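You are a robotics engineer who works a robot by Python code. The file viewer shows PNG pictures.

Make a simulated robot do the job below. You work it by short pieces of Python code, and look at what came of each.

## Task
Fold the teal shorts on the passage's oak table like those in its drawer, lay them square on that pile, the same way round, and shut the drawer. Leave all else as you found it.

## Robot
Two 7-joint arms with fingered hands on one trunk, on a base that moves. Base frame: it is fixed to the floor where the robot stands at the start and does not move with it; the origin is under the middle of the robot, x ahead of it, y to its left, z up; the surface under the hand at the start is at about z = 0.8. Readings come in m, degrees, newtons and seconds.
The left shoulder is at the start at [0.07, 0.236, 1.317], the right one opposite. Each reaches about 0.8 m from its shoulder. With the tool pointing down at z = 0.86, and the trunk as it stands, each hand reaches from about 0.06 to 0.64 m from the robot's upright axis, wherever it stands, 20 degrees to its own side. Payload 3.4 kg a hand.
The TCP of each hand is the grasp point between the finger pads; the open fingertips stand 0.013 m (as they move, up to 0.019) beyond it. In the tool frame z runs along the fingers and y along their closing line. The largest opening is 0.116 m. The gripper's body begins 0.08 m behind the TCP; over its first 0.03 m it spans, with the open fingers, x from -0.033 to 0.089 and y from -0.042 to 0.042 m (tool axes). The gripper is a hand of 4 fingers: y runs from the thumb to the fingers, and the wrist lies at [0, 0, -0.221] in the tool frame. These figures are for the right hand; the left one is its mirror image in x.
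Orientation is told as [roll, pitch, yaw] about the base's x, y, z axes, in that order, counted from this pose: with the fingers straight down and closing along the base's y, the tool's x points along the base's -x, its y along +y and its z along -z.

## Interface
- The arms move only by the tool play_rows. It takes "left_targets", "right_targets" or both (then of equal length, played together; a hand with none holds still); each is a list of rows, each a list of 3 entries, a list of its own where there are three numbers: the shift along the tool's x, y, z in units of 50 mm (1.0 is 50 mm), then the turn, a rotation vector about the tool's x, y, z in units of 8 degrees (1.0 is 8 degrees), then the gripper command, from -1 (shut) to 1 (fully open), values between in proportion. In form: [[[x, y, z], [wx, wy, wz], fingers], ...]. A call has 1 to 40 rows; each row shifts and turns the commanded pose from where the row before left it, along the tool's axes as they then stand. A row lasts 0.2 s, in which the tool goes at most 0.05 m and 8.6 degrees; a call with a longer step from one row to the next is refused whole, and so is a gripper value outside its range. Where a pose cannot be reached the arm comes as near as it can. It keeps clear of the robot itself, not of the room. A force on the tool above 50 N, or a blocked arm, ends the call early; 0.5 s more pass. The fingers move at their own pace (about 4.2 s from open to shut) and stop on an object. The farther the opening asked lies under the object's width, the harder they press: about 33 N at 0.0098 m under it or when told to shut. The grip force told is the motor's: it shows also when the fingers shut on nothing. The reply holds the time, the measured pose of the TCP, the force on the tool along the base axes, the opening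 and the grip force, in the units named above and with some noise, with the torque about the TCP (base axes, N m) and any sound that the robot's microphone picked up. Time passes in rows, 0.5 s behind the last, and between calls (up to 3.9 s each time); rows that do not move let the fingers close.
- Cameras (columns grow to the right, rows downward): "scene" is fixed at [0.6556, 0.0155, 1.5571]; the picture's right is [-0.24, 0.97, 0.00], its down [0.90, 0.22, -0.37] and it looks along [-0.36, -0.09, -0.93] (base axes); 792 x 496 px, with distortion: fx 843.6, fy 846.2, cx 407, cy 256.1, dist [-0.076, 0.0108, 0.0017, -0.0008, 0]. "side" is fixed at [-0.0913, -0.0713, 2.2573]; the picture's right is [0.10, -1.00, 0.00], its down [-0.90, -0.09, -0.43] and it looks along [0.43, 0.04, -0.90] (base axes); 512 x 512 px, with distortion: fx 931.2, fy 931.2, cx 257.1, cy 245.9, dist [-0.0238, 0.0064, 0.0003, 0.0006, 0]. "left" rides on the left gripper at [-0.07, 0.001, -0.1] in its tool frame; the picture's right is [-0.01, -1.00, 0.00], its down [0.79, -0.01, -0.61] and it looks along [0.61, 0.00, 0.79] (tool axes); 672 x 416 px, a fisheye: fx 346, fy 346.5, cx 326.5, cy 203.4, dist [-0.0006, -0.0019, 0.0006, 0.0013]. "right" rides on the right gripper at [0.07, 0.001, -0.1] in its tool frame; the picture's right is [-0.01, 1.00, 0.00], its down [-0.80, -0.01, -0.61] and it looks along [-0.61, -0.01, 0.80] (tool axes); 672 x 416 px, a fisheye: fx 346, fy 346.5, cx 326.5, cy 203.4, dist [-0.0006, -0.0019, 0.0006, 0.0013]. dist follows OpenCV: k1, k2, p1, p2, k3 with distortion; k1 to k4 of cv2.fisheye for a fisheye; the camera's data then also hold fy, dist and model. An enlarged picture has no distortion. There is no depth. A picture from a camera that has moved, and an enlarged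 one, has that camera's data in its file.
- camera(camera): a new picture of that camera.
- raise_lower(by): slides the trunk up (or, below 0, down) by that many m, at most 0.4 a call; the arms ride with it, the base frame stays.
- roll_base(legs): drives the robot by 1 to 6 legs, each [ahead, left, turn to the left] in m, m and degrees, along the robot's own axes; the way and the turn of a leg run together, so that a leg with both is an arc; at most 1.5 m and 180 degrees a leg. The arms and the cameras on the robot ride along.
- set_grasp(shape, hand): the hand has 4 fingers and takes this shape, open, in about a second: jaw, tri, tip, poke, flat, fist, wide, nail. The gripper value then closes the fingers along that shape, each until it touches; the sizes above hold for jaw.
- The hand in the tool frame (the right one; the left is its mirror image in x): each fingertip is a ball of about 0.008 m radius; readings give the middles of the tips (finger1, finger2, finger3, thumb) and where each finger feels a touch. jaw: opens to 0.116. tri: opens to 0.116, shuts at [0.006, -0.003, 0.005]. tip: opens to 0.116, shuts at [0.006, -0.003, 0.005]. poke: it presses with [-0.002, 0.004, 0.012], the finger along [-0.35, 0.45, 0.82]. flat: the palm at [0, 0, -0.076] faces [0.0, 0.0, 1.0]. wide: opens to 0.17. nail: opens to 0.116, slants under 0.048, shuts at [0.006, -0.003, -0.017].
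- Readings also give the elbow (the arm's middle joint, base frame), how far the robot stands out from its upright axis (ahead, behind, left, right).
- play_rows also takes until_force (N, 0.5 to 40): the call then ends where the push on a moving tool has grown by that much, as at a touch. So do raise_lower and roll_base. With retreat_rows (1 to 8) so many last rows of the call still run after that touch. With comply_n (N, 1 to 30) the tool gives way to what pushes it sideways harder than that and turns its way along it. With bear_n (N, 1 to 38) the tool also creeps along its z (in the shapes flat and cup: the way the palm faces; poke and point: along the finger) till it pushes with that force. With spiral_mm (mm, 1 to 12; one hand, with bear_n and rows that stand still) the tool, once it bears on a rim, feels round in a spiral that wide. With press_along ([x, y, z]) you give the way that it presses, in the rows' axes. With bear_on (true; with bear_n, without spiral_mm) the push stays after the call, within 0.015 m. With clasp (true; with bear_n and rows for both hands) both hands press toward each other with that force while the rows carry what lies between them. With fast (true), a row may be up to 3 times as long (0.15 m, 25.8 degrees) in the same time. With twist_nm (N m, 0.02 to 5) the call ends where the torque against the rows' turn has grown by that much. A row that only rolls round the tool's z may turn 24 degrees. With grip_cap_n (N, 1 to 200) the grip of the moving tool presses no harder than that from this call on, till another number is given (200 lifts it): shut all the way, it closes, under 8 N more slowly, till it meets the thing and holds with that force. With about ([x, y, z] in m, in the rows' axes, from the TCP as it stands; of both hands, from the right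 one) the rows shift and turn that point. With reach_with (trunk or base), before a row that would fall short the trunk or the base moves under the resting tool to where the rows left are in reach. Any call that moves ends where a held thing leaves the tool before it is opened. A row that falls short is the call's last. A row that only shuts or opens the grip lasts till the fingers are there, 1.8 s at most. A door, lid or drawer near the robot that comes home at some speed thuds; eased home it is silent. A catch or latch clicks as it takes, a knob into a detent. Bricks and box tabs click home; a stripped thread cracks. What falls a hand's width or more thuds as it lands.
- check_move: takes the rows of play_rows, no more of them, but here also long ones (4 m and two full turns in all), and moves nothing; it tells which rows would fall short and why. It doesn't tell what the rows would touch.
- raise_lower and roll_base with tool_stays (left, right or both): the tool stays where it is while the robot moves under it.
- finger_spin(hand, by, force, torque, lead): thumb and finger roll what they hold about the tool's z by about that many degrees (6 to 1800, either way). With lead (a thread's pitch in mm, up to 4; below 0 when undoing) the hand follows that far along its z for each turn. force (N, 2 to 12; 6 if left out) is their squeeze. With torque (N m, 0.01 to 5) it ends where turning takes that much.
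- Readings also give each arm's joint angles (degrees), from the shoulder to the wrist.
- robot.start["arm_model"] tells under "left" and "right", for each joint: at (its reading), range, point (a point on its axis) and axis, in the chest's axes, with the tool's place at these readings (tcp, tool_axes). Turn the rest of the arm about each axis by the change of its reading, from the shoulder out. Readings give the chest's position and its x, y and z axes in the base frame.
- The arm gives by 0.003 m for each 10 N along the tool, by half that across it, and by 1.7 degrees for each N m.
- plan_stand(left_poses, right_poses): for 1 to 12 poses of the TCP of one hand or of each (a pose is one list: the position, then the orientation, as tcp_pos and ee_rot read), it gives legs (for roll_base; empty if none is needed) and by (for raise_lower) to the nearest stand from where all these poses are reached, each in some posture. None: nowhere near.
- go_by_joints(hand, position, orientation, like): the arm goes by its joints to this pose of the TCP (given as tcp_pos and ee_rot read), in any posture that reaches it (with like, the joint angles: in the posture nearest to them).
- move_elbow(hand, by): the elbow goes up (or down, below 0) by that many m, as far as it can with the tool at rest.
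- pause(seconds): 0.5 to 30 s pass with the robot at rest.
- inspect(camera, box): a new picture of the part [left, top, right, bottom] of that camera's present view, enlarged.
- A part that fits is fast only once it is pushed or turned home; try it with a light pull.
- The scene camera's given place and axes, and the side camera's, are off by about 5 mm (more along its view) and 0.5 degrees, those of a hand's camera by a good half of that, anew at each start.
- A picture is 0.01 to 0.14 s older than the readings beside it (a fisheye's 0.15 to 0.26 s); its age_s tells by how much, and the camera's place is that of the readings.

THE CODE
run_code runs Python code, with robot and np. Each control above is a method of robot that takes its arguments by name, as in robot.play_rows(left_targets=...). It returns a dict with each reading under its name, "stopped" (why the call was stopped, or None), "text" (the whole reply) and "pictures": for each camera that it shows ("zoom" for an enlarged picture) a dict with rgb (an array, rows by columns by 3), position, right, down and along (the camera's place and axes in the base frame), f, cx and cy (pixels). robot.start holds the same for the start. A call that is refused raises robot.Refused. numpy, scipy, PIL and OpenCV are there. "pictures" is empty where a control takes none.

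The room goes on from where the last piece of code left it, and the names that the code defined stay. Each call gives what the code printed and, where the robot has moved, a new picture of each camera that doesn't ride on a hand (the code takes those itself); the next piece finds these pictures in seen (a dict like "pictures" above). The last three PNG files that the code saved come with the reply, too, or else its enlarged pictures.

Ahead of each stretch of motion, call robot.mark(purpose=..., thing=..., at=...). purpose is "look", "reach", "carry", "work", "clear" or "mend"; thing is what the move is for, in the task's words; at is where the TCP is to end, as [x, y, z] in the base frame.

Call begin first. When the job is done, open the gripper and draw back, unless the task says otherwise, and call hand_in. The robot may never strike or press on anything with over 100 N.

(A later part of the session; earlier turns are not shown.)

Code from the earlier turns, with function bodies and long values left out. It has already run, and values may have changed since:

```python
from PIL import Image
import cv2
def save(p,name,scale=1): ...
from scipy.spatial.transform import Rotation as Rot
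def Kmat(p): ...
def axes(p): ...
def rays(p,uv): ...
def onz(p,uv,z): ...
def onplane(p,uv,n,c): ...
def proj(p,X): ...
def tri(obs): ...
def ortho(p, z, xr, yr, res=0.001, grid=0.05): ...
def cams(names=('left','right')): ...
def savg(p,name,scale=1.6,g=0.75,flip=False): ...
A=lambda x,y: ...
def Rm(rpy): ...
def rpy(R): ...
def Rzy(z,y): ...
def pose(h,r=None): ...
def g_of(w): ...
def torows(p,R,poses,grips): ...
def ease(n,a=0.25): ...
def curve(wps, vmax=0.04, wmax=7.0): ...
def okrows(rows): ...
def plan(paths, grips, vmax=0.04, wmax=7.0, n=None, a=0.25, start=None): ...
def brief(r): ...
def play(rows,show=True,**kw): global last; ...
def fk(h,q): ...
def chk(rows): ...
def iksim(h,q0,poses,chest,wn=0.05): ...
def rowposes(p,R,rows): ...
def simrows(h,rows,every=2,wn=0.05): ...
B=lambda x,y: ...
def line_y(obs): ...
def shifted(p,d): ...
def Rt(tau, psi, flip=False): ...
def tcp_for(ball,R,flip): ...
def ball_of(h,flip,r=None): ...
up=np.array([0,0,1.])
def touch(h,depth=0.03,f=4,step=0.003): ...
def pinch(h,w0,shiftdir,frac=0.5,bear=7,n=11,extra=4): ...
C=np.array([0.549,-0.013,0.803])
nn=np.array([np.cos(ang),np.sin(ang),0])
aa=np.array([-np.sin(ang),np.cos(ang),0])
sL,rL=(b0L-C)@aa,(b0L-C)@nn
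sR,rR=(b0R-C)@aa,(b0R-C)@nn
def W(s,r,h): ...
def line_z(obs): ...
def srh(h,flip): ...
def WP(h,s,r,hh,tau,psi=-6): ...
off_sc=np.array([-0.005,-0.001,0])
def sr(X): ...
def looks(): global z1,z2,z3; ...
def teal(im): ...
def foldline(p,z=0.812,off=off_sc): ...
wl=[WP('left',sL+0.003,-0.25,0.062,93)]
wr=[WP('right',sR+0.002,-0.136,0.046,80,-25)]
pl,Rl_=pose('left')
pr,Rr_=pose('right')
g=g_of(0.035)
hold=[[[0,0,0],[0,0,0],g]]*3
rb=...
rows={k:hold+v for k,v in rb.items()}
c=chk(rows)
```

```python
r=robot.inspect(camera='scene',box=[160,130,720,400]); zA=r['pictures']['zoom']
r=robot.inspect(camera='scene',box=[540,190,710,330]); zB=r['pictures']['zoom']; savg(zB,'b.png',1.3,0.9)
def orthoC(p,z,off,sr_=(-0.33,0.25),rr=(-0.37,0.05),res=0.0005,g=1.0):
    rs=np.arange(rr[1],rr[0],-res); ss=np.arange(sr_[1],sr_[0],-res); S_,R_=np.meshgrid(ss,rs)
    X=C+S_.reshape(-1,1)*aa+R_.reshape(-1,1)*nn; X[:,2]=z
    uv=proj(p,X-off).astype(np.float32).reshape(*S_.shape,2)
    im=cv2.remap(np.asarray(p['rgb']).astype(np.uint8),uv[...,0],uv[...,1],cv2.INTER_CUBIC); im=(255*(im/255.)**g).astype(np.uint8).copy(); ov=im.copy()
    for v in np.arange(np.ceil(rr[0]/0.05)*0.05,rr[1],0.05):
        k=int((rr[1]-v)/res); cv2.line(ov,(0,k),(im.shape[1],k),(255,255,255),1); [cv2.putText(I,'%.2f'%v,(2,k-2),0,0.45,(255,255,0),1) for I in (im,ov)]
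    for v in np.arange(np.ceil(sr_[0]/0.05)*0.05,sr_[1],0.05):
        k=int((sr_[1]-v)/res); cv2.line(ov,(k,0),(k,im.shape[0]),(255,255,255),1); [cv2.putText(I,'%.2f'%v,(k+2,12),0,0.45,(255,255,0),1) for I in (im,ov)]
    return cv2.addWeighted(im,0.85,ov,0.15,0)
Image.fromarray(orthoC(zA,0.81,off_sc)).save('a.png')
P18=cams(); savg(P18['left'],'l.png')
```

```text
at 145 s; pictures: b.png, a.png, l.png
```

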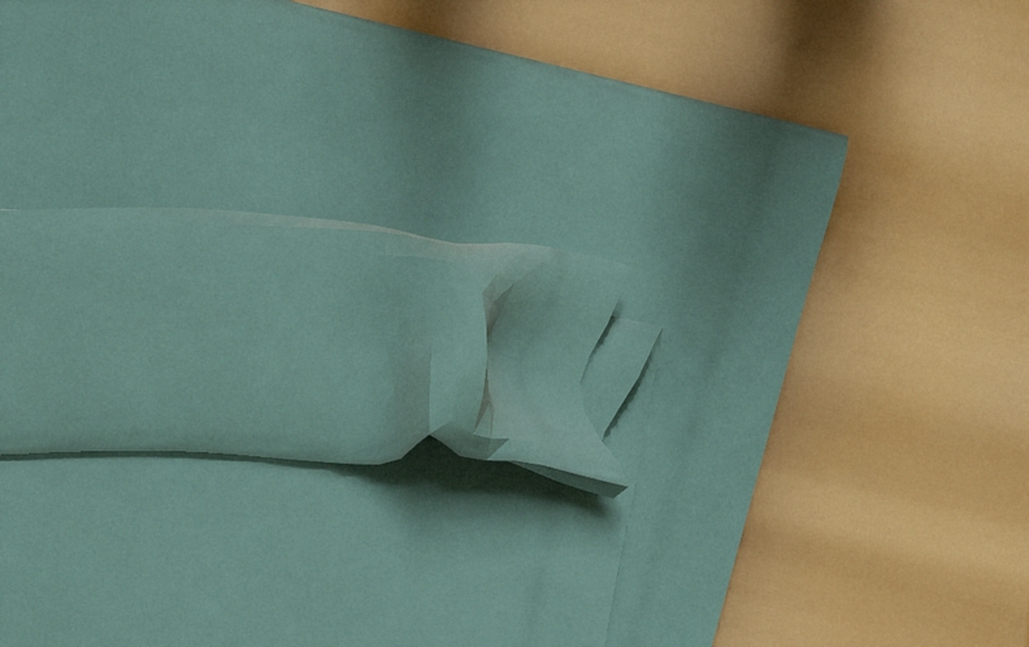

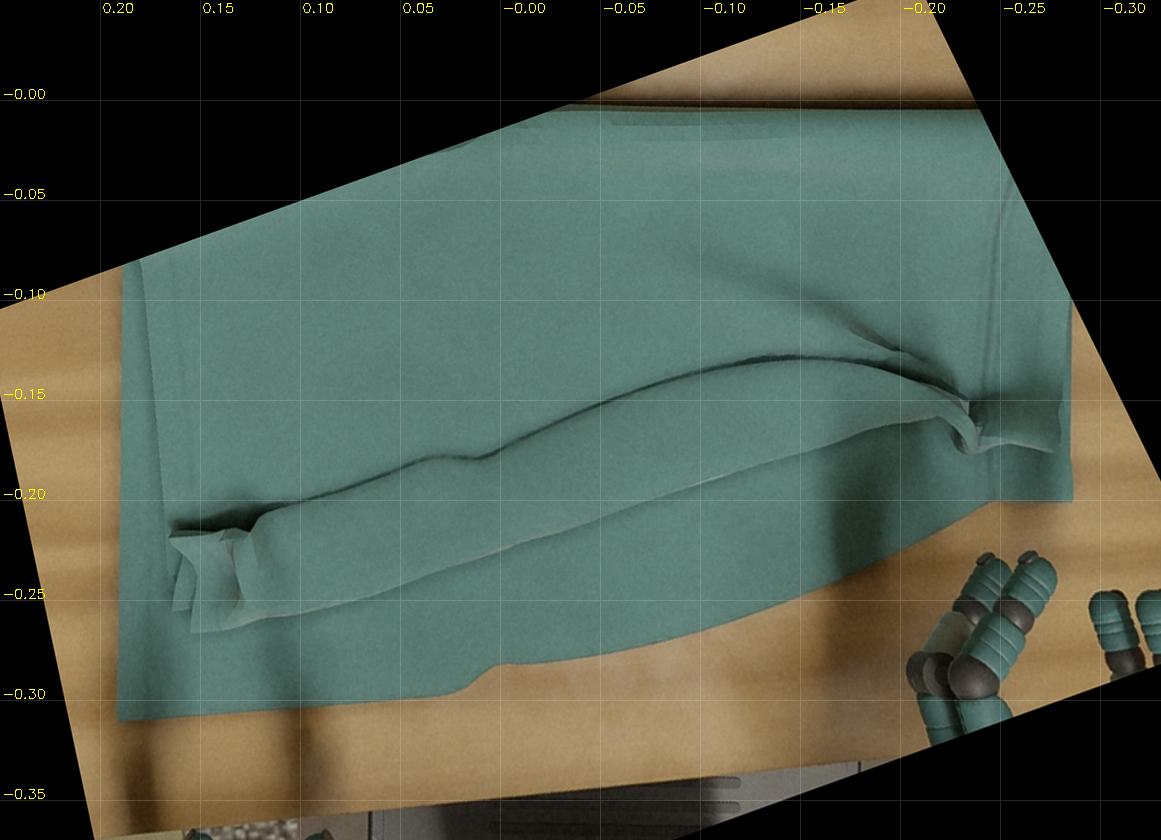

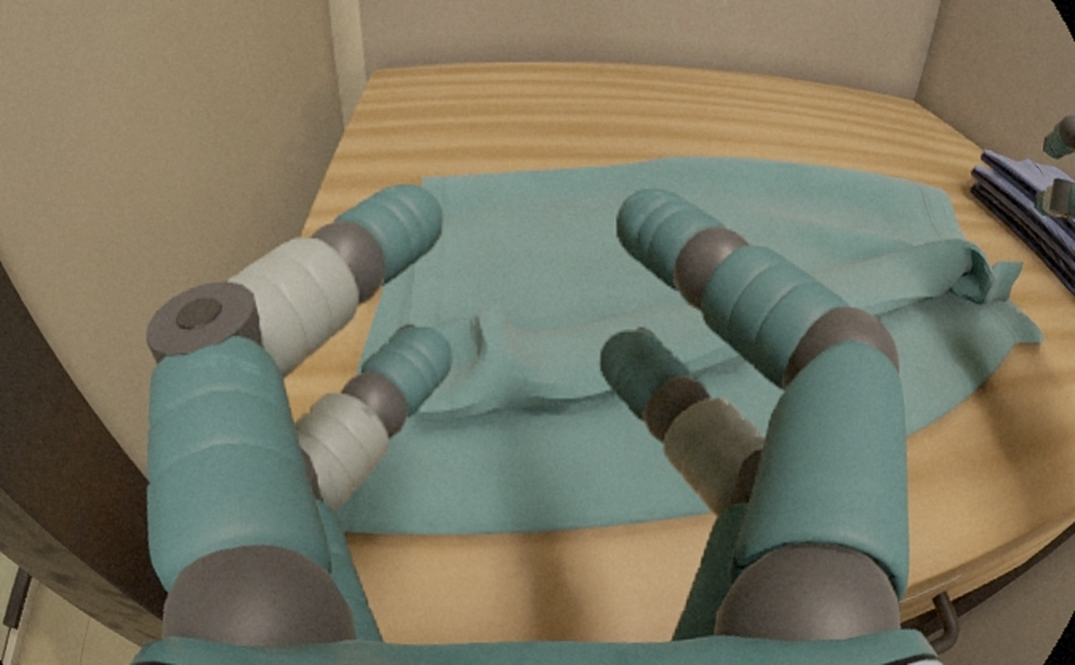

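```python
az=np.radians(10.4); ff=np.array([np.cos(az),np.sin(az),0])
RL2=Rm([0,0,-79.6]); RR2=Rm([0,0,100.4])
eL=W(0.078,-0.193,0); eR=W(-0.12,-0.131,0)
hL=eL+0.005*ff; hL[2]=0.85; hR=eR+0.005*ff; hR[2]=0.85
robot.mark(purpose='mend',thing='turned-back edge of the teal shorts',at=hL.tolist())
last=robot.roll_base(legs=[[0.045,-0.012,7.3]]); brief(last)
rows=plan({'left':[(hL+[-0.02,0.015,0.04],Rm([0,0,-79.6])@Rot.from_rotvec([0,0,0]).as_matrix()),(hL,RL2)],'right':[(hR+[0,-0.01,0.035],RR2),(hR,RR2)]},{'left':g_of(0.007),'right':g_of(0.007)},vmax=0.03)
print(hL,hR,len(rows['left_targets']),chk(rows)); o=simrows('left',rows['left_targets'],3); o=simrows('right',rows['right_targets'],3)
```

```text
left p [0.2605, 0.1748, 0.9255] rot [0.7, -84.7, 0.5] F [3.2, -0.2, -1.1] w 0.0356 gf 0.0 elbow [-0.262, 0.164, 1.002] q [-48.4, -0.8, 0.7, 133.2, -17.8, 0.0, 107.8]
right p [0.3911, -0.1677, 0.9295] rot [0.1, 63.5, 165.0] F [-1.7, -0.1, -0.6] w 0.0348 gf 0.0 elbow [0.195, -0.344, 1.232] q [99.7, 12.7, -133.0, 110.8, -152.1, 87.5, 45.8]
t 146.3 stopped None base [-0.1461, -0.0723, 0.3] out [0.57, 0.26, 0.3, 0.34] chest [-0.1431, -0.0681, 1.2053]
[0.37   0.0853 0.85  ] [ 0.4113 -0.118   0.85  ] 21 every row is in reach
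0 [-48.   1.   1. 134. -16.  -2. 107.] 0.0 [-0.26   0.175  1.001]
3 [-47.  18.   2. 139.  -8. -17. 105.] 0.0 [-0.248  0.255  1.008]
6 [-40.  43.   3. 142.  12. -38. 100.] 0.0 [-0.18   0.358  1.035]
9 [-14.  61.  -9. 138.  35. -56.  92.] 0.0 [-0.083  0.405  1.066]
12 [ 19.  54. -31. 125.  51. -78.  76.] 0.0 [0.004 0.381 1.051]
15 [ 43.  42. -48. 105.  57. -95.  64.] 0.0 [0.087 0.334 1.059]
18 [ 56.  33. -63.  87.  61. -95.  57.] 0.0 [0.133 0.295 1.08 ]
20 [ 58.  31. -68.  82.  62. -90.  56.] 0.0 [0.14  0.285 1.082]
0 [ 100.   13. -133.  110. -151.   86.   46.] 0.0 [ 0.194 -0.343  1.233]
3 [  99.   14. -127.  106. -142.   84.   45.] 0.0 [ 0.193 -0.348  1.232]
6 [  97.   16. -119.   99. -129.   82.   43.] 0.0 [ 0.193 -0.354  1.224]
9 [  93.   16. -112.   90. -117.   80.   42.] 0.0 [ 0.194 -0.354  1.212]
12 [  89.   15. -105.   79. -107.   80.   40.] 0.0 [ 0.195 -0.349  1.196]
15 [  85.   13. -100.   67.  -97.   79.   39.] 0.0 [ 0.195 -0.34   1.177]
18 [ 80.  10. -97.  58. -93.  78.  38.] 0.0 [ 0.193 -0.325  1.157]
20 [ 78.   8. -97.  55. -94.  76.  37.] 0.0 [ 0.192 -0.316  1.147]
at 146 s; pictures: scene, side
```

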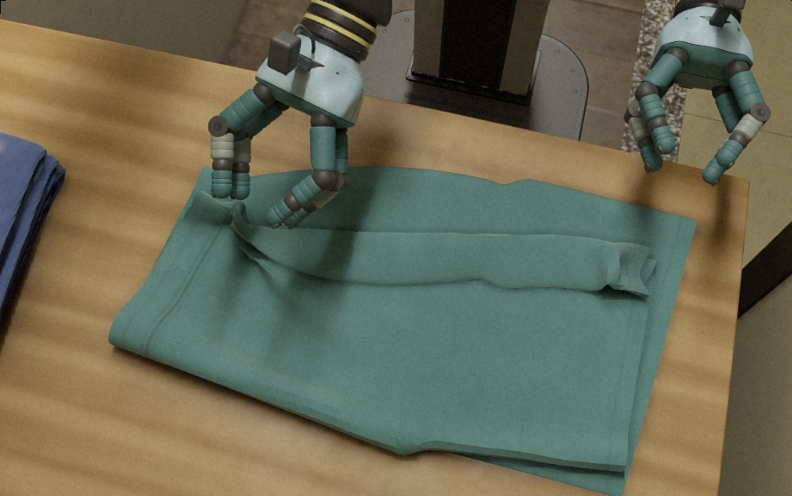

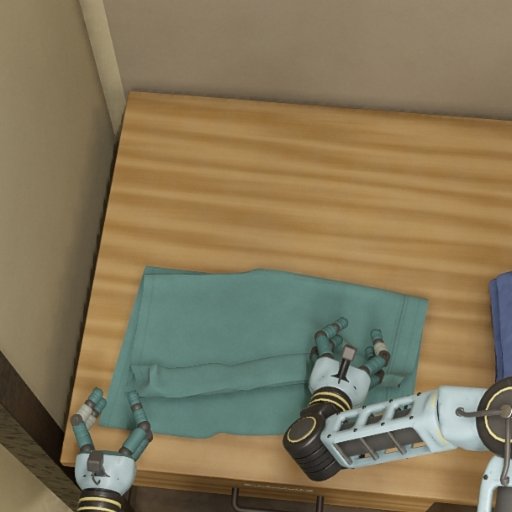

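```python
rows=plan({'left':[(hL+[-0.025,0.02,0.022],Rot.from_rotvec([0,-18,0],degrees=True).as_matrix()@RL2),(hL,RL2)],'right':[(hR+[0,-0.01,0.035],RR2),(hR,RR2)]},{'left':g_of(0.007),'right':g_of(0.007)},vmax=0.03)
n=len(rows['left_targets']); c=chk(rows); print(n,c); o=simrows('left',rows['left_targets'],3)
k=int(n*0.62)
if 'every row' in c:
    play({h:v[:k] for h,v in rows.items()})
rest={h:v[k:] for h,v in rows.items()}
o=simrows('left',rest['left_targets'],2)
```

```text
21 every row is in reach
0 [-48.   1.   1. 134. -17.  -2. 107.] 0.0 [-0.26   0.173  1.   ]
3 [-46.  15.   0. 138. -11. -16. 103.] 0.0 [-0.246  0.24   1.001]
6 [-37.  37.  -2. 140.   2. -37.  97.] 0.0 [-0.186  0.331  1.012]
9 [-17.  51. -12. 137.  19. -56.  88.] 0.0 [-0.1    0.376  1.027]
12 [ 10.  49. -29. 128.  31. -75.  74.] 0.0 [-0.019  0.365  1.022]
15 [ 31.  40. -44. 113.  37. -90.  61.] 0.0 [0.056 0.328 1.025]
18 [ 46.  30. -53.  91.  49. -96.  55.] 0.0 [0.113 0.287 1.045]
20 [ 51.  28. -58.  82.  55. -95.  53.] 0.0 [0.131 0.274 1.059]
left p [0.3171, 0.1274, 0.8913] rot [26.9, -21.7, -69.2] F [1.9, -0.5, 0.4] w 0.0072 gf 0.0 elbow [-0.02, 0.371, 1.028] q [10.4, 50.7, -30.3, 129.0, 31.2, -73.8, 75.4]
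right p [0.4077, -0.1452, 0.9109] rot [-8.4, 17.9, 115.9] F [-0.3, 0.0, -0.4] w 0.0076 gf 0.0 elbow [0.194, -0.353, 1.196] q [89.7, 16.0, -104.7, 80.7, -107.4, 80.4, 41.5]
t 149.6 stopped None base [-0.1461, -0.0723, 0.3] out [0.6, 0.26, 0.52, 0.35] chest [-0.1437, -0.0672, 1.2052]
  > left joints allow a turn about the tool's z of: [270.0, -150.0]
  > right joints allow a turn about the tool's z of: [160.0, -210.0]
0 [ 18.  47. -35. 124.  34. -80.  70.] 0.0 [0.007 0.359 1.025]
2 [ 32.  41. -45. 113.  37. -90.  62.] 0.0 [0.056 0.332 1.028]
4 [ 42.  34. -51.  98.  46. -95.  57.] 0.0 [0.098 0.302 1.04 ]
6 [ 49.  29. -56.  86.  53. -96.  54.] 0.0 [0.124 0.281 1.054]
7 [ 52.  28. -58.  83.  55. -95.  54.] 0.0 [0.13  0.277 1.061]
at 150 s; pictures: scene, side
```

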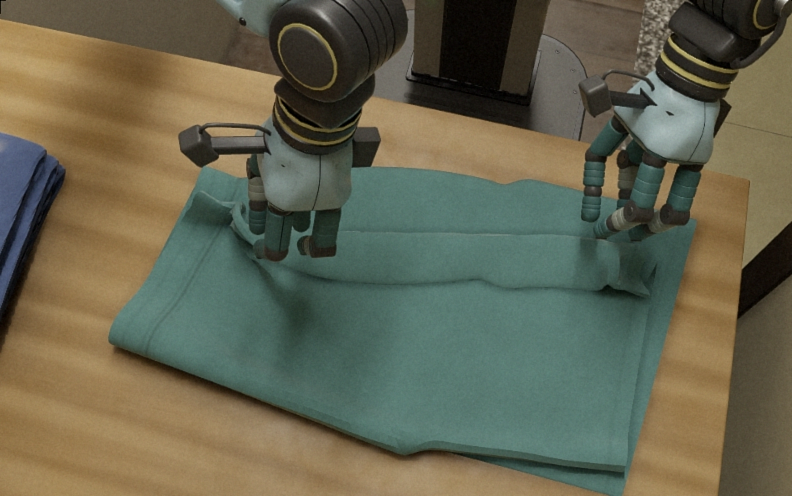

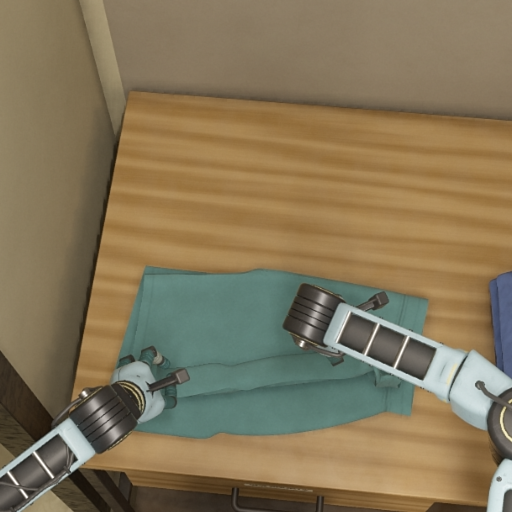

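```python
rows=plan({'left':[(hL,RL2)],'right':[(hR,RR2)]},{'left':g_of(0.007),'right':g_of(0.007)},vmax=0.025,wmax=5)
c=chk(rows); print(c)
if 'every row' in c:
    play(rows); GR={'left':g_of(0.007),'right':g_of(0.007)}
    P19=cams()
    ims=[]
    for h in ('left','right'):
        p,R=pose(h); tips=p+np.array(last[h+'_fingertips'])@R.T
        im=orthoC(P19[h],0.81,np.zeros(3),sr_=((p-C)@aa-0.15,(p-C)@aa+0.15),rr=(-0.35,-0.03),g=0.8)
        for t in tips:
            cv2.circle(im,(int(((p-C)@aa+0.15-(t-C)@aa)/0.0005),int((-0.03-(t-C)@nn)/0.0005)),16,(255,0,0),1)
        ims.append(im[:,:598])
    Image.fromarray(np.hstack(ims)).save('a.png')
```

```text
every row is in reach
left p [0.3709, 0.085, 0.85] rot [-0.2, -0.4, -79.4] F [0.2, 0.8, 0.7] w 0.0072 gf 0.1 elbow [0.119, 0.258, 1.034] q [44.5, 23.4, -46.5, 82.9, 46.0, -100.9, 49.1]
right p [0.4119, -0.118, 0.8493] rot [0.2, 0.0, 100.4] F [0.6, 0.2, 0.5] w 0.0076 gf 0.1 elbow [0.192, -0.32, 1.147] q [78.6, 9.2, -97.3, 56.3, -94.5, 76.2, 38.0]
t 152.8 stopped None base [-0.1461, -0.0723, 0.3] out [0.62, 0.26, 0.4, 0.32] chest [-0.1424, -0.0678, 1.2051]
  > left joints allow a turn about the tool's z of: [230.0, -150.0]
  > right joints allow a turn about the tool's z of: [130.0, -210.0]
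at 153 s; pictures: scene, side, a.png
```

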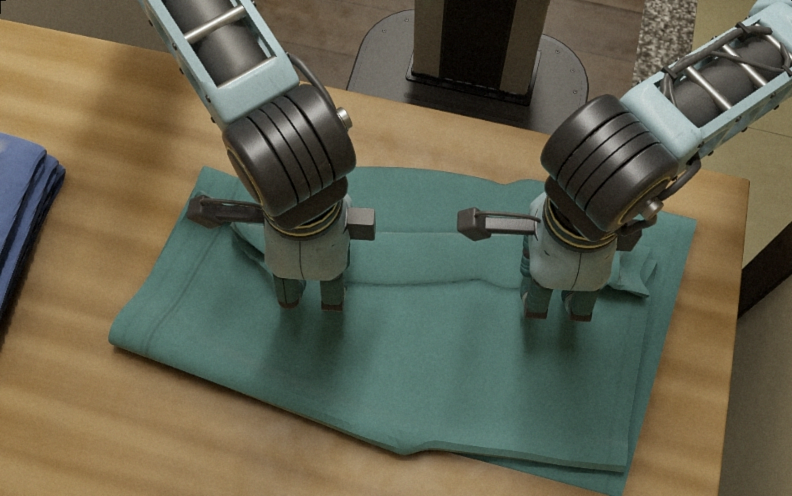

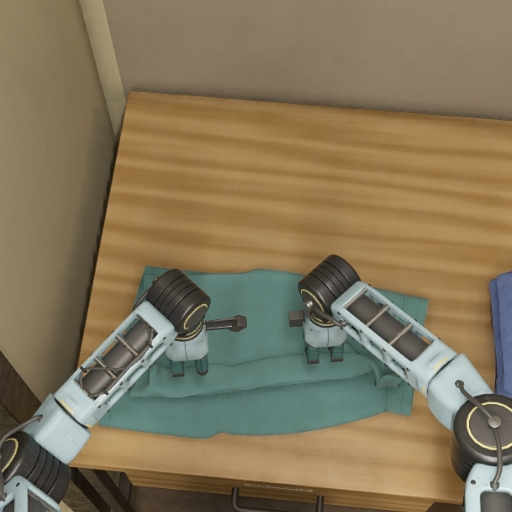

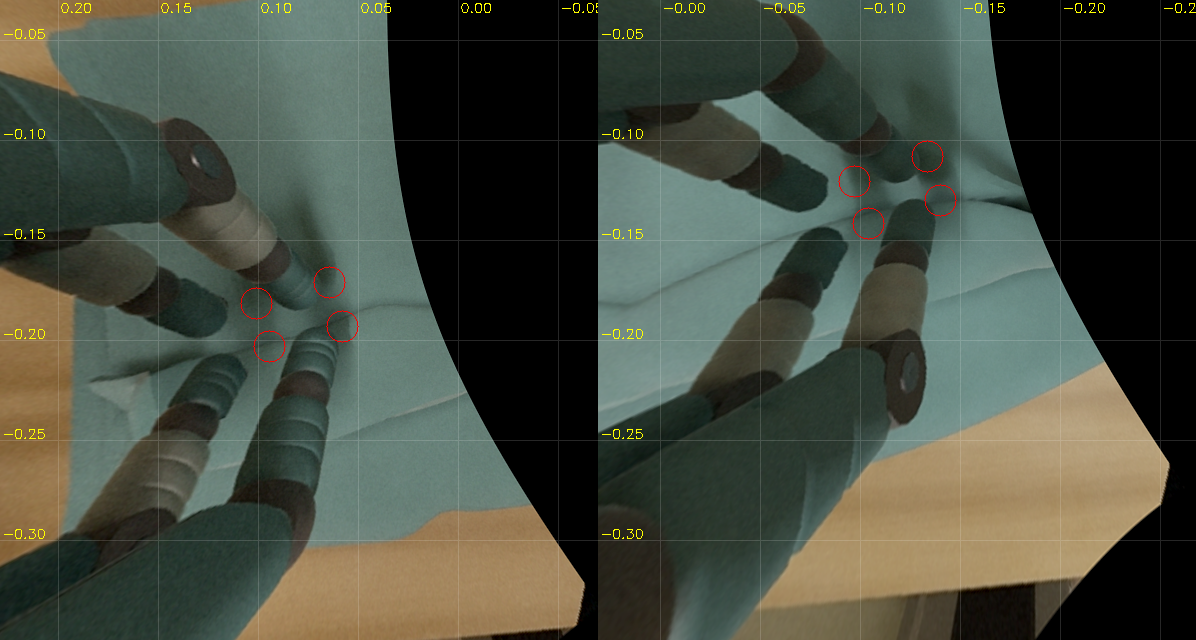

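```python
def touch2(hs,depth,d=None,f=3,step=0.003,fast=0.0):
    rows={}; n=int(round((depth-fast)/step))
    for h in hs:
        p,R=pose(h); dd=np.zeros(3) if d is None else np.asarray(d[h]); ps=[]
        for i in range(n): ps.append((p-up*(fast*min(1,(i+1)/3)+step*(i+1))+dd*min(1,(i+1)/3),R))
        rows[h+'_targets']=torows(p,R,ps,[GR[h]]*n)
    return play(rows,until_force=f)
def spread(dirs,w0,w1,bear=4,dw=0.005,pre=3,post=2):
    rows={}; n=int(round((w1-w0)/dw))
    for h,dv in dirs.items():
        p,R=pose(h); ws=[w0+(w1-w0)*(i+1)/n for i in range(n)]
        ps=[(p+np.asarray(dv)*0.5*(w-w0),R) for w in ws]
        rows[h+'_targets']=[[[0,0,0],[0,0,0],g_of(w0)]]*pre+torows(p,R,ps+[ps[-1]]*post,[g_of(w) for w in ws]+[g_of(w1)]*post); GR[h]=g_of(w1)
    return play(rows,bear_n=bear)
robot.mark(purpose='mend',thing='turned-back edge of the teal shorts',at=(hL-0.059*ff-0.033*up).tolist())
touch2(('left','right'),0.042,d={'left':-0.003*ff,'right':-0.005*ff},fast=0.012)
if last['stopped']:
    spread({'left':-ff,'right':-ff},0.007,0.116)
    P20=cams(); savg(P20['left'],'l.png'); savg(P20['right'],'r.png')
```

```text
left p [0.3672, 0.0837, 0.8205] rot [-0.2, -0.4, -79.5] F [-0.6, 0.2, 1.2] w 0.0074 gf 0.1 elbow [0.112, 0.255, 1.025] q [42.2, 22.8, -47.5, 80.7, 44.3, -97.0, 48.3]
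right p [0.4072, -0.1188, 0.8204] rot [0.2, 0.0, 100.5] F [0.3, -0.7, 2.9] w 0.0068 gf 0.1 elbow [0.189, -0.315, 1.133] q [75.7, 8.2, -98.4, 54.1, -95.6, 73.3, 37.3]
t 155.2 stopped stopped in row 8 (right hand): the force on the tool changed by as much as was asked; the commanded pose now lies on the row's line, as far along as the tool got base [-0.1461, -0.0723, 0.3] out [0.61, 0.26, 0.4, 0.32] chest [-0.1429, -0.0679, 1.2051]
  > left joints allow a turn about the tool's z of: [230.0, -150.0]
  > right joints allow a turn about the tool's z of: [130.0, -200.0]
  > stopped in row 8 (right hand): the force on the tool changed by as much as was asked; the commanded pose now lies on the row's line, as far along as the tool got
left p [0.3146, 0.0744, 0.8151] rot [0.3, 0.0, -79.4] F [2.2, 1.5, 3.5] w 0.1152 gf 0.1 elbow [0.083, 0.274, 1.008] q [34.7, 27.1, -48.0, 95.0, 42.7, -99.3, 55.5]
right p [0.3531, -0.129, 0.8161] rot [-0.3, 0.0, 100.5] F [1.8, 0.4, 3.3] w 0.1156 gf 0.0 elbow [0.183, -0.366, 1.136] q [76.2, 18.9, -100.9, 76.5, -100.0, 71.9, 50.1]
t 161.3 stopped None base [-0.146, -0.0723, 0.3] out [0.58, 0.26, 0.42, 0.37] chest [-0.1432, -0.068, 1.2052]
  > left_mean force: [1.33, 1.19, 2.46]
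  > right_mean force: [1.04, 0.1, 3.08]
  > left joints allow a turn about the tool's z of: [240.0, -150.0]
  > right joints allow a turn about the tool's z of: [120.0, -220.0]
at 162 s; pictures: scene, side, l.png, r.png
```

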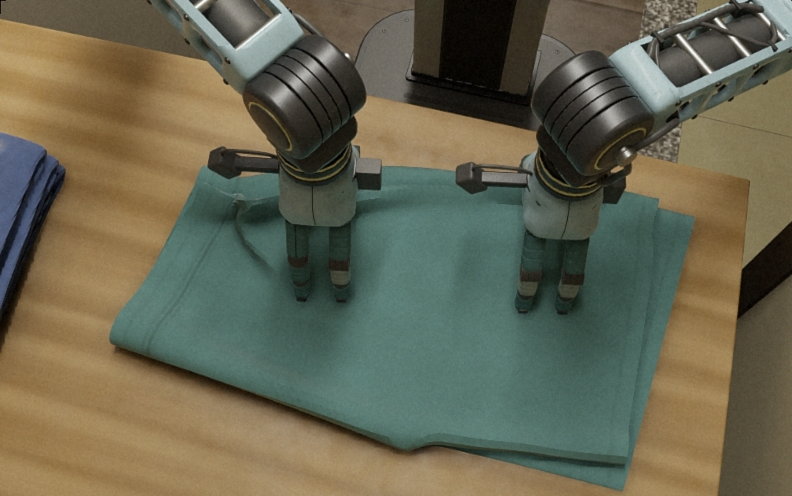

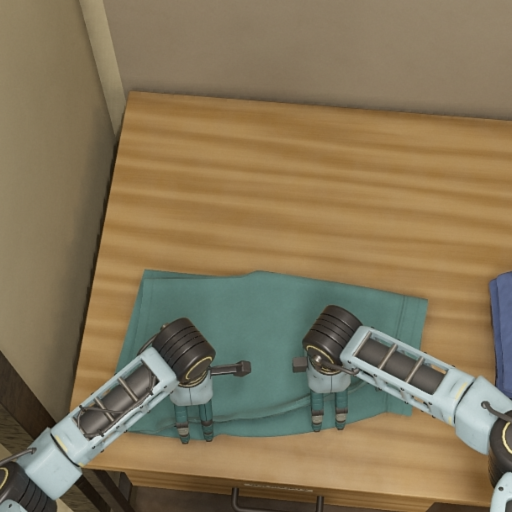

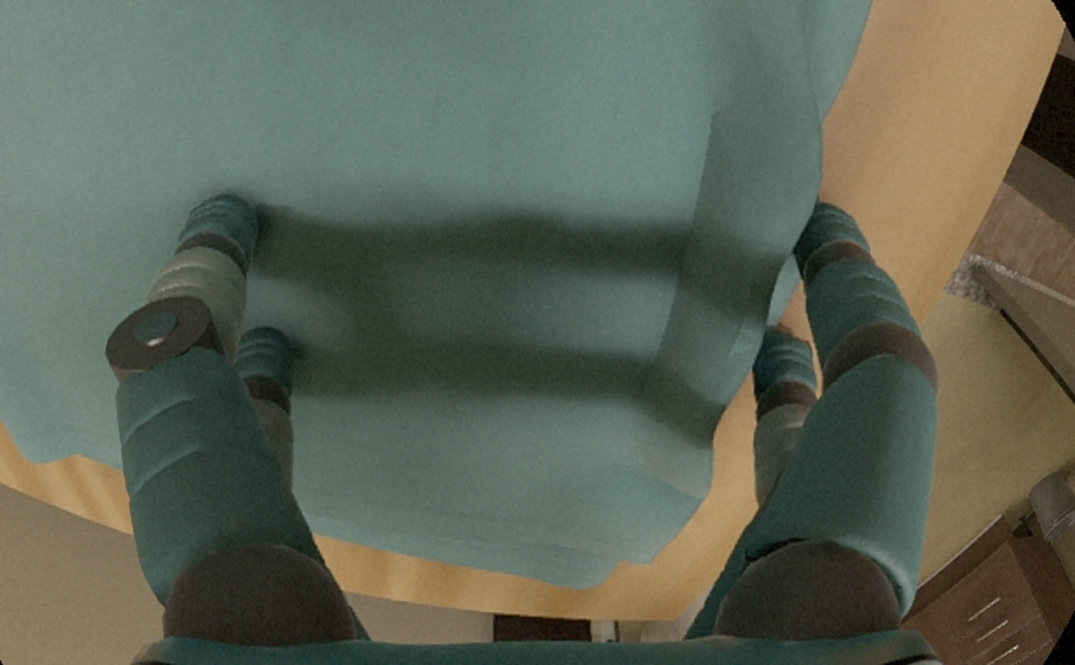

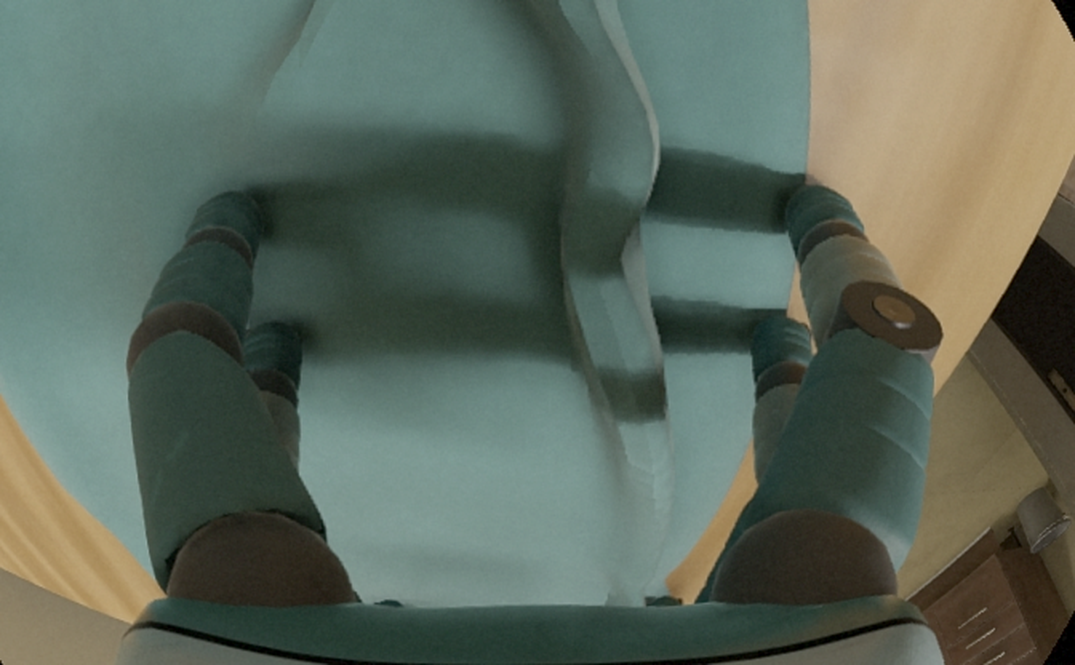

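```python
r=robot.inspect(camera='scene',box=[150,130,450,320]); zA=r['pictures']['zoom']; savg(zA,'a.png',1.5,0.8)
r=robot.inspect(camera='side',box=[190,300,440,460]); zB=r['pictures']['zoom']; savg(zB,'b.png',2.2,0.9)
p,R=pose('right')
Image.fromarray(orthoC(P20['right'],0.815,np.zeros(3),sr_=(-0.2,0.12),rr=(-0.35,-0.08),res=0.0004,g=0.8)).save('c.png')
```

```text
at 162 s; pictures: a.png, b.png, c.png
```

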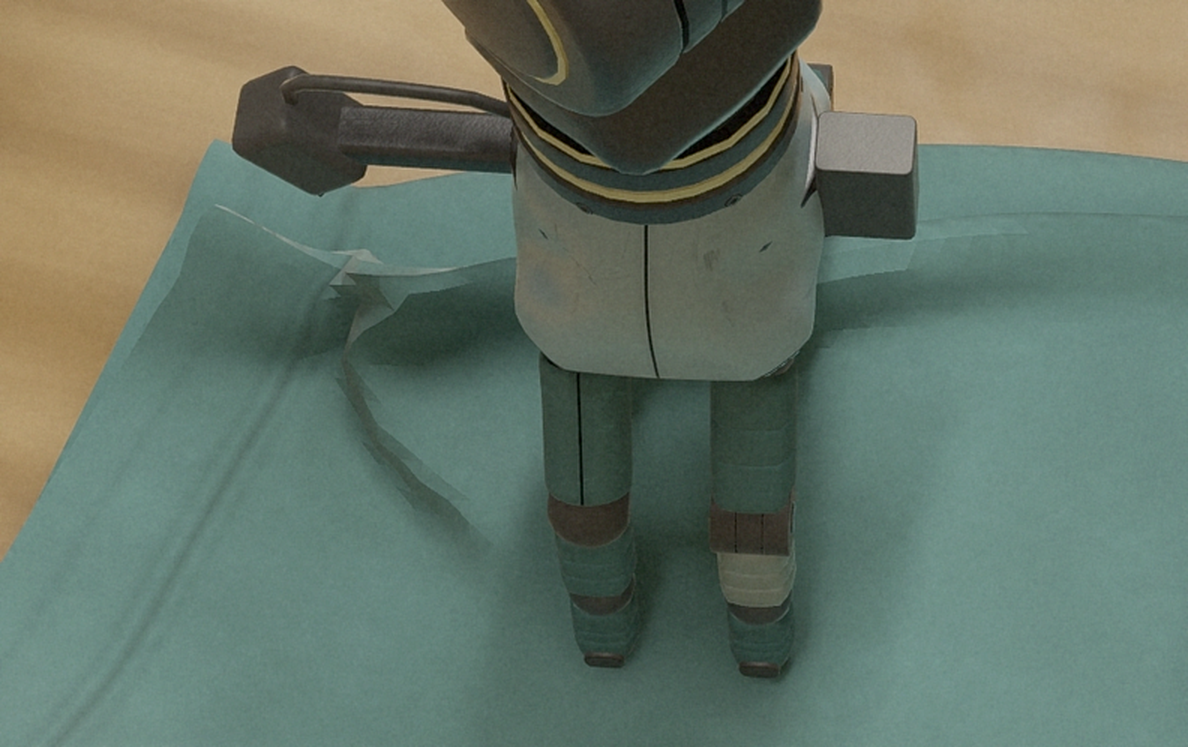

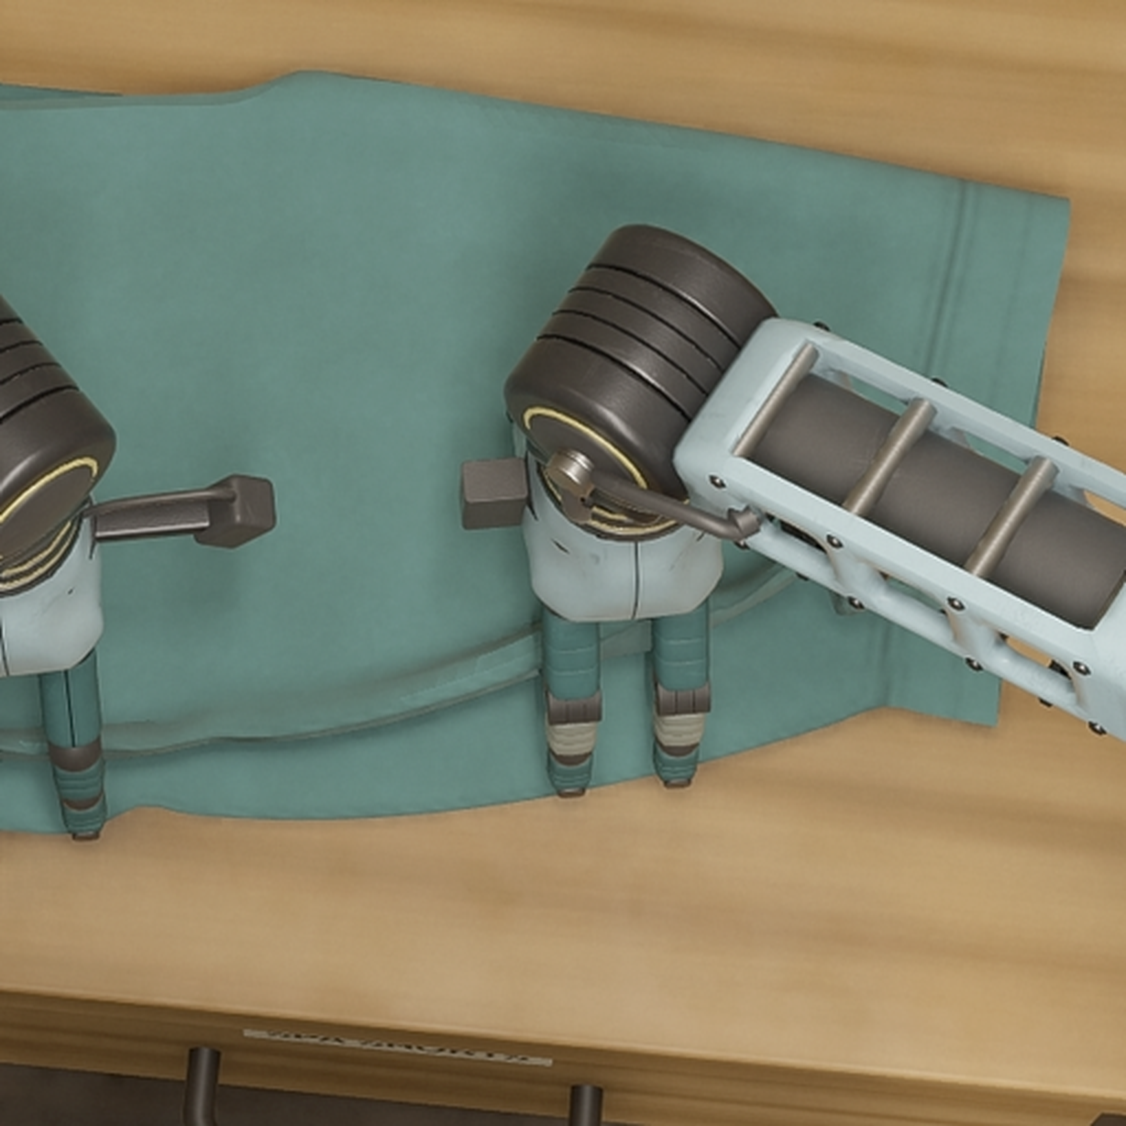

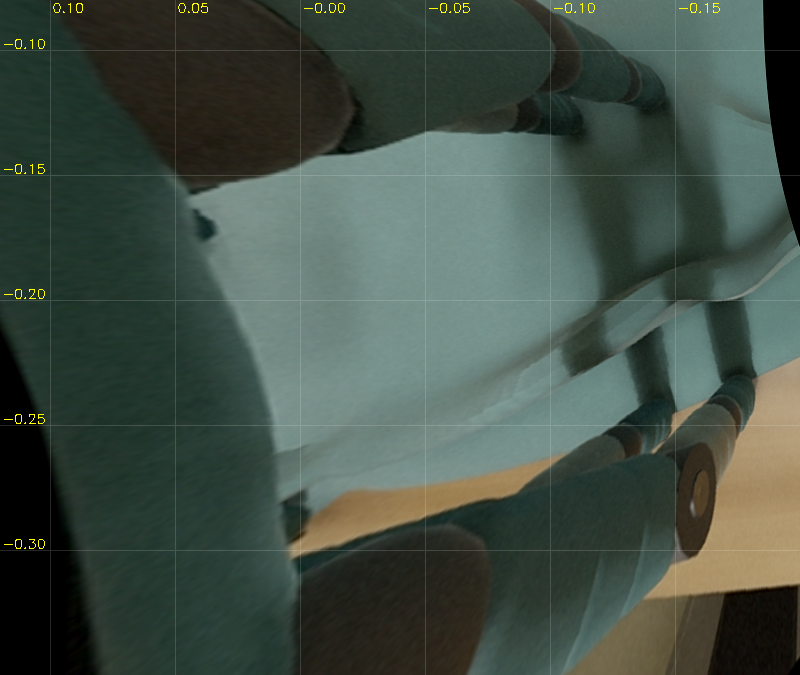

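```python
def restroke(h,s_,r_,azd,w0=0.03,w1=0.116,lift=0.04,bear=4):
    a_=np.radians(azd); f=np.array([np.cos(a_),np.sin(a_),0]); R=Rm([0,0,azd+(90 if h=='right' else -90)])
    t=W(s_,r_,0)+(w0/2+0.008)*f; t[2]=0.834
    p,R_=pose(h); w=last[h+'_width']
    n=max(10,int(abs(w-w0)/0.0055)+4)
    rows=plan({h:[(p+up*lift,R_),(t+up*(lift-0.018),R),(t,R)]},{h:lambda u:g_of(w if u<0.08 else w0)},n=n)
    c=chk(rows); print(c)
    if 'every row' not in c: return
    play(rows,show=False); GR[h]=g_of(w0)
    print(last[h+'_width'],last[h+'_tcp_pos'])
    touch2((h,),0.024)
    if last['stopped']: spread({h:-f},w0,w1,bear=bear)
robot.mark(purpose='mend',thing='turned-back edge of the teal shorts',at=W(-0.135,-0.205,0.008).tolist())
restroke('right',-0.125,-0.178,20)
P21=cams(('right',)); savg(P21['right'],'r.png')
r=robot.inspect(camera='scene',box=[150,130,450,320]); zA=r['pictures']['zoom']; savg(zA,'a.png',1.5,0.8)
r=robot.inspect(camera='side',box=[190,300,440,460]); zB=r['pictures']['zoom']; savg(zB,'b.png',2,0.9)
```

```text
every row is in reach
0.03 [0.3798, -0.1116, 0.8326]
left p [0.3142, 0.0743, 0.8158] rot [0.7, 0.0, -79.4] F [0.6, 1.3, 2.4] w 0.1154 gf 0.0 elbow [0.082, 0.275, 1.008] q [34.5, 27.3, -48.0, 95.5, 42.5, -99.3, 55.8]
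right p [0.3801, -0.1112, 0.8185] rot [0.5, 0.0, 110.1] F [-0.1, -0.2, 1.9] w 0.0308 gf 0.1 elbow [0.188, -0.33, 1.133] q [75.8, 11.3, -99.4, 63.4, -97.2, 73.3, 34.4]
t 168.2 stopped stopped in row 7 (right hand): the force on the tool changed by as much as was asked; the commanded pose now lies on the row's line, as far along as the tool got base [-0.1461, -0.0723, 0.3] out [0.59, 0.26, 0.42, 0.33] chest [-0.1434, -0.068, 1.2051]
  > right joints allow a turn about the tool's z of: [140.0, -200.0]
  > stopped in row 7 (right hand): the force on the tool changed by as much as was asked; the commanded pose now lies on the row's line, as far along as the tool got
left p [0.3143, 0.0743, 0.8159] rot [0.6, 0.0, -79.4] F [0.2, 1.5, 2.2] w 0.1154 gf 0.1 elbow [0.082, 0.275, 1.008] q [34.6, 27.3, -48.0, 95.5, 42.5, -99.3, 55.7]
right p [0.3408, -0.1255, 0.8157] rot [0.0, 0.0, 110.0] F [2.1, 0.8, 4.3] w 0.1148 gf 0.1 elbow [0.182, -0.369, 1.136] q [76.1, 19.6, -101.2, 79.4, -100.6, 72.2, 42.9]
t 173.2 stopped None base [-0.146, -0.0723, 0.3] out [0.57, 0.26, 0.42, 0.37] chest [-0.1434, -0.0679, 1.2052]
  > left_mean force: [0.13, 1.44, 2.45]
  > right_mean force: [1.27, 0.49, 3.34]
  > right joints allow a turn about the tool's z of: [130.0, -210.0]
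at 173 s; pictures: scene, side, r.png, a.png, b.png
```

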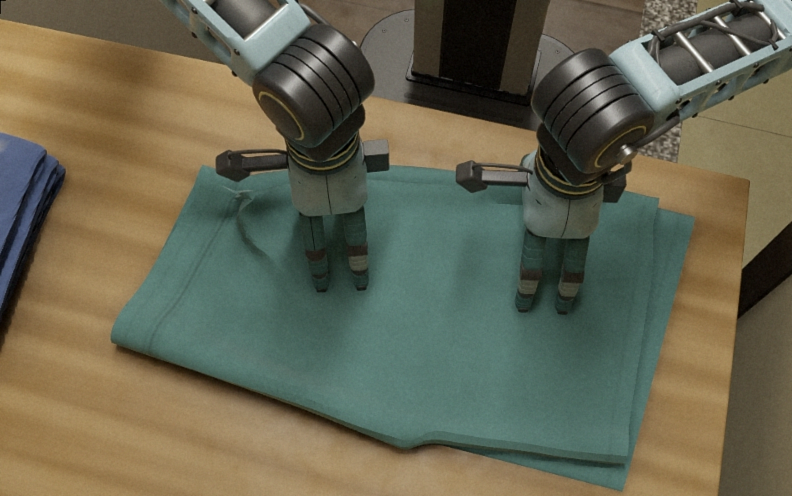

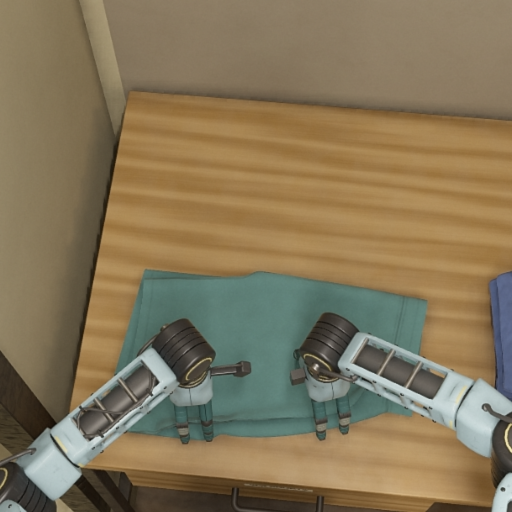

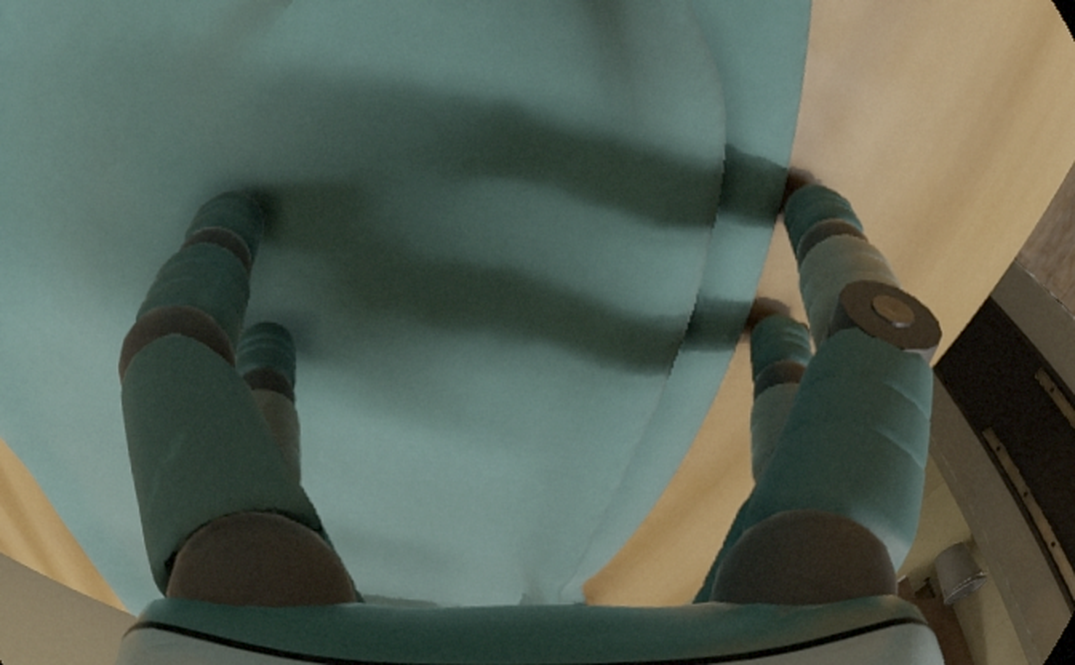

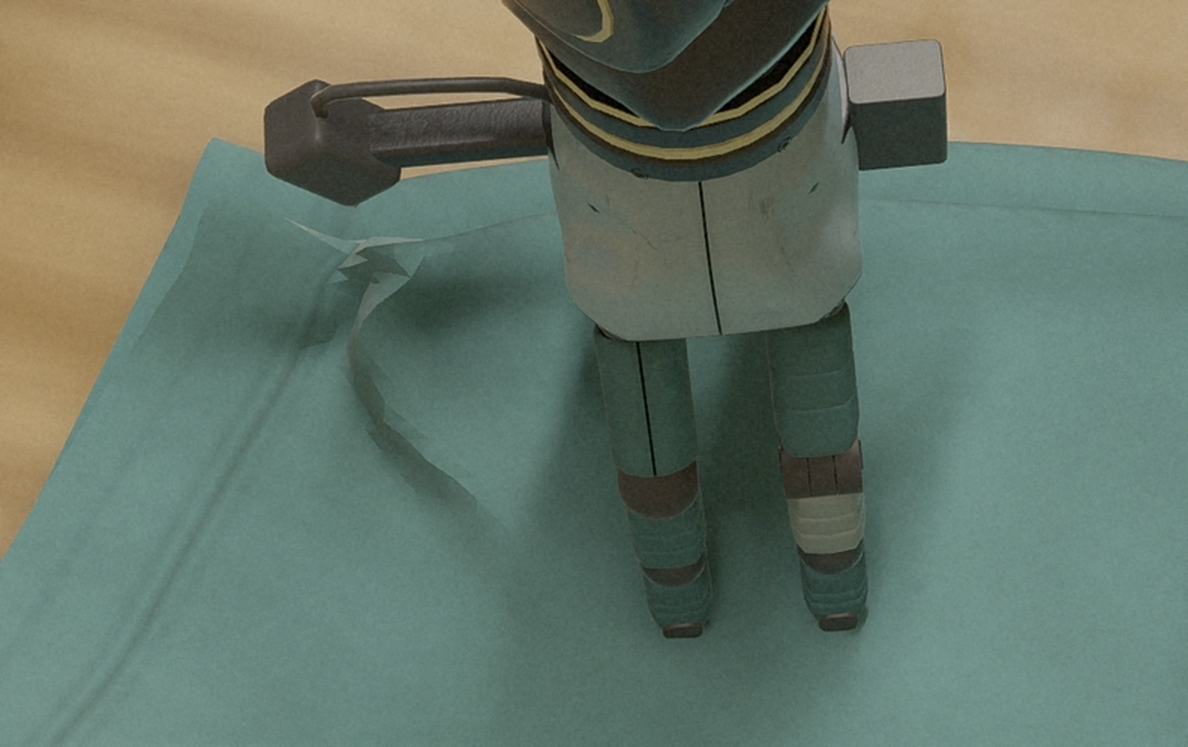

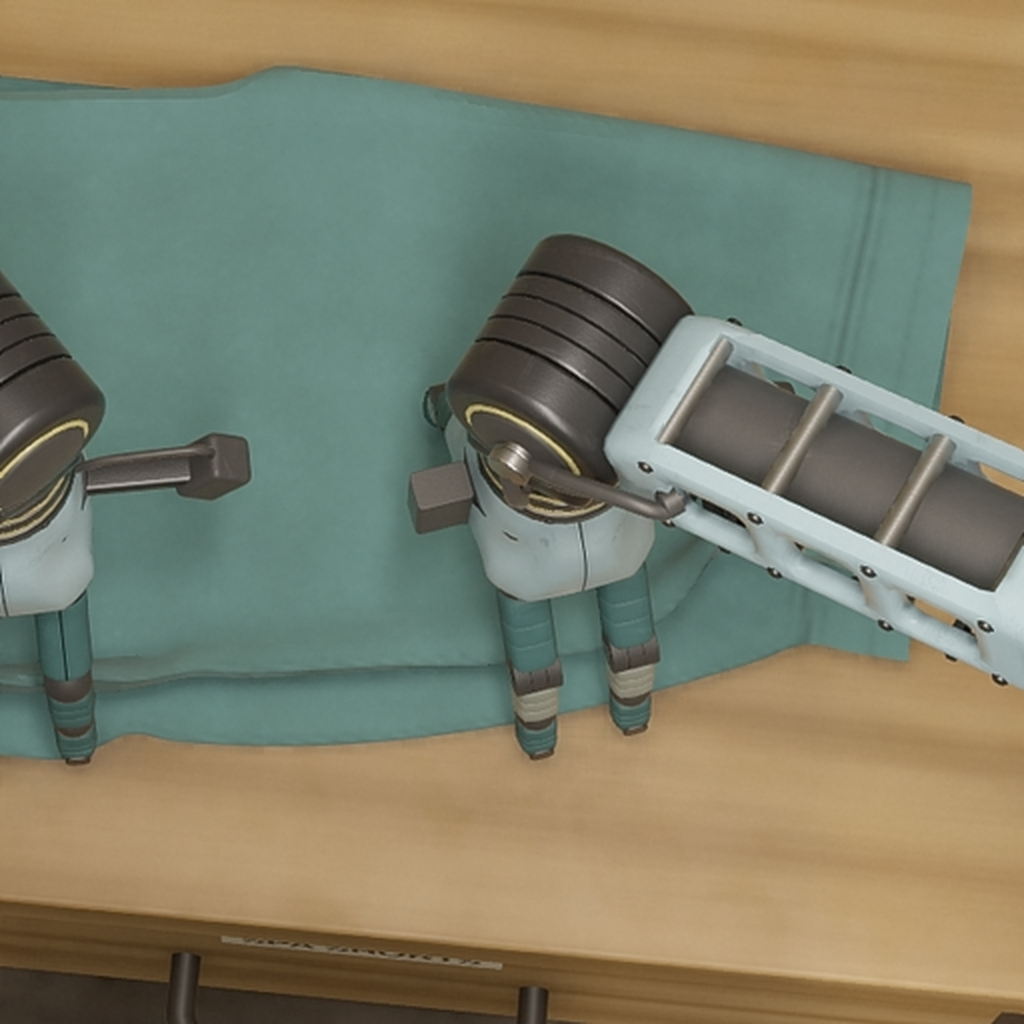

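```python
robot.mark(purpose='mend',thing='waistband corner of the teal shorts',at=W(-0.227,-0.154,0.008).tolist())
restroke('right',-0.208,-0.138,45,lift=0.045)
P22=cams(('right',)); savg(P22['right'],'r.png')
r=robot.inspect(camera='side',box=[290,290,450,450]); zB=r['pictures']['zoom']; savg(zB,'b.png',1.6,0.9)
```

```text
every row is in reach
0.0302 [0.4062, -0.1906, 0.832]
left p [0.3141, 0.0741, 0.816] rot [0.8, 0.0, -79.4] F [0.3, 1.3, 1.7] w 0.1156 gf 0.1 elbow [0.082, 0.275, 1.008] q [34.5, 27.4, -48.0, 95.7, 42.4, -99.3, 55.9]
right p [0.406, -0.1899, 0.8196] rot [0.4, -0.3, 135.1] F [0.2, -0.1, 2.3] w 0.0304 gf 0.2 elbow [0.181, -0.374, 1.138] q [76.3, 20.6, -98.8, 63.6, -95.6, 72.5, -0.1]
t 179.7 stopped stopped in row 7 (right hand): the force on the tool changed by as much as was asked; the commanded pose now lies on the row's line, as far along as the tool got base [-0.1461, -0.0723, 0.3] out [0.63, 0.26, 0.42, 0.38] chest [-0.1433, -0.0682, 1.2051]
  > right joints allow a turn about the tool's z of: [170.0, -170.0]
  > stopped in row 7 (right hand): the force on the tool changed by as much as was asked; the commanded pose now lies on the row's line, as far along as the tool got
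left p [0.314, 0.0739, 0.816] rot [0.8, 0.0, -79.4] F [0.1, 0.7, 1.7] w 0.1154 gf 0.1 elbow [0.082, 0.275, 1.008] q [34.5, 27.3, -48.0, 95.7, 42.4, -99.3, 55.8]
right p [0.3763, -0.2202, 0.816] rot [0.1, -0.3, 135.1] F [1.6, 1.4, 3.2] w 0.1142 gf 0.0 elbow [0.166, -0.418, 1.141] q [76.3, 30.4, -100.0, 77.0, -98.0, 71.0, 3.9]
t 184.7 stopped None base [-0.1461, -0.0723, 0.3] out [0.6, 0.26, 0.42, 0.42] chest [-0.1434, -0.0682, 1.2052]
  > left_mean force: [0.33, 0.69, 1.67]
  > right_mean force: [1.08, 1.27, 2.99]
  > right joints allow a turn about the tool's z of: [170.0, -170.0]
at 185 s; pictures: scene, side, r.png, b.png
```

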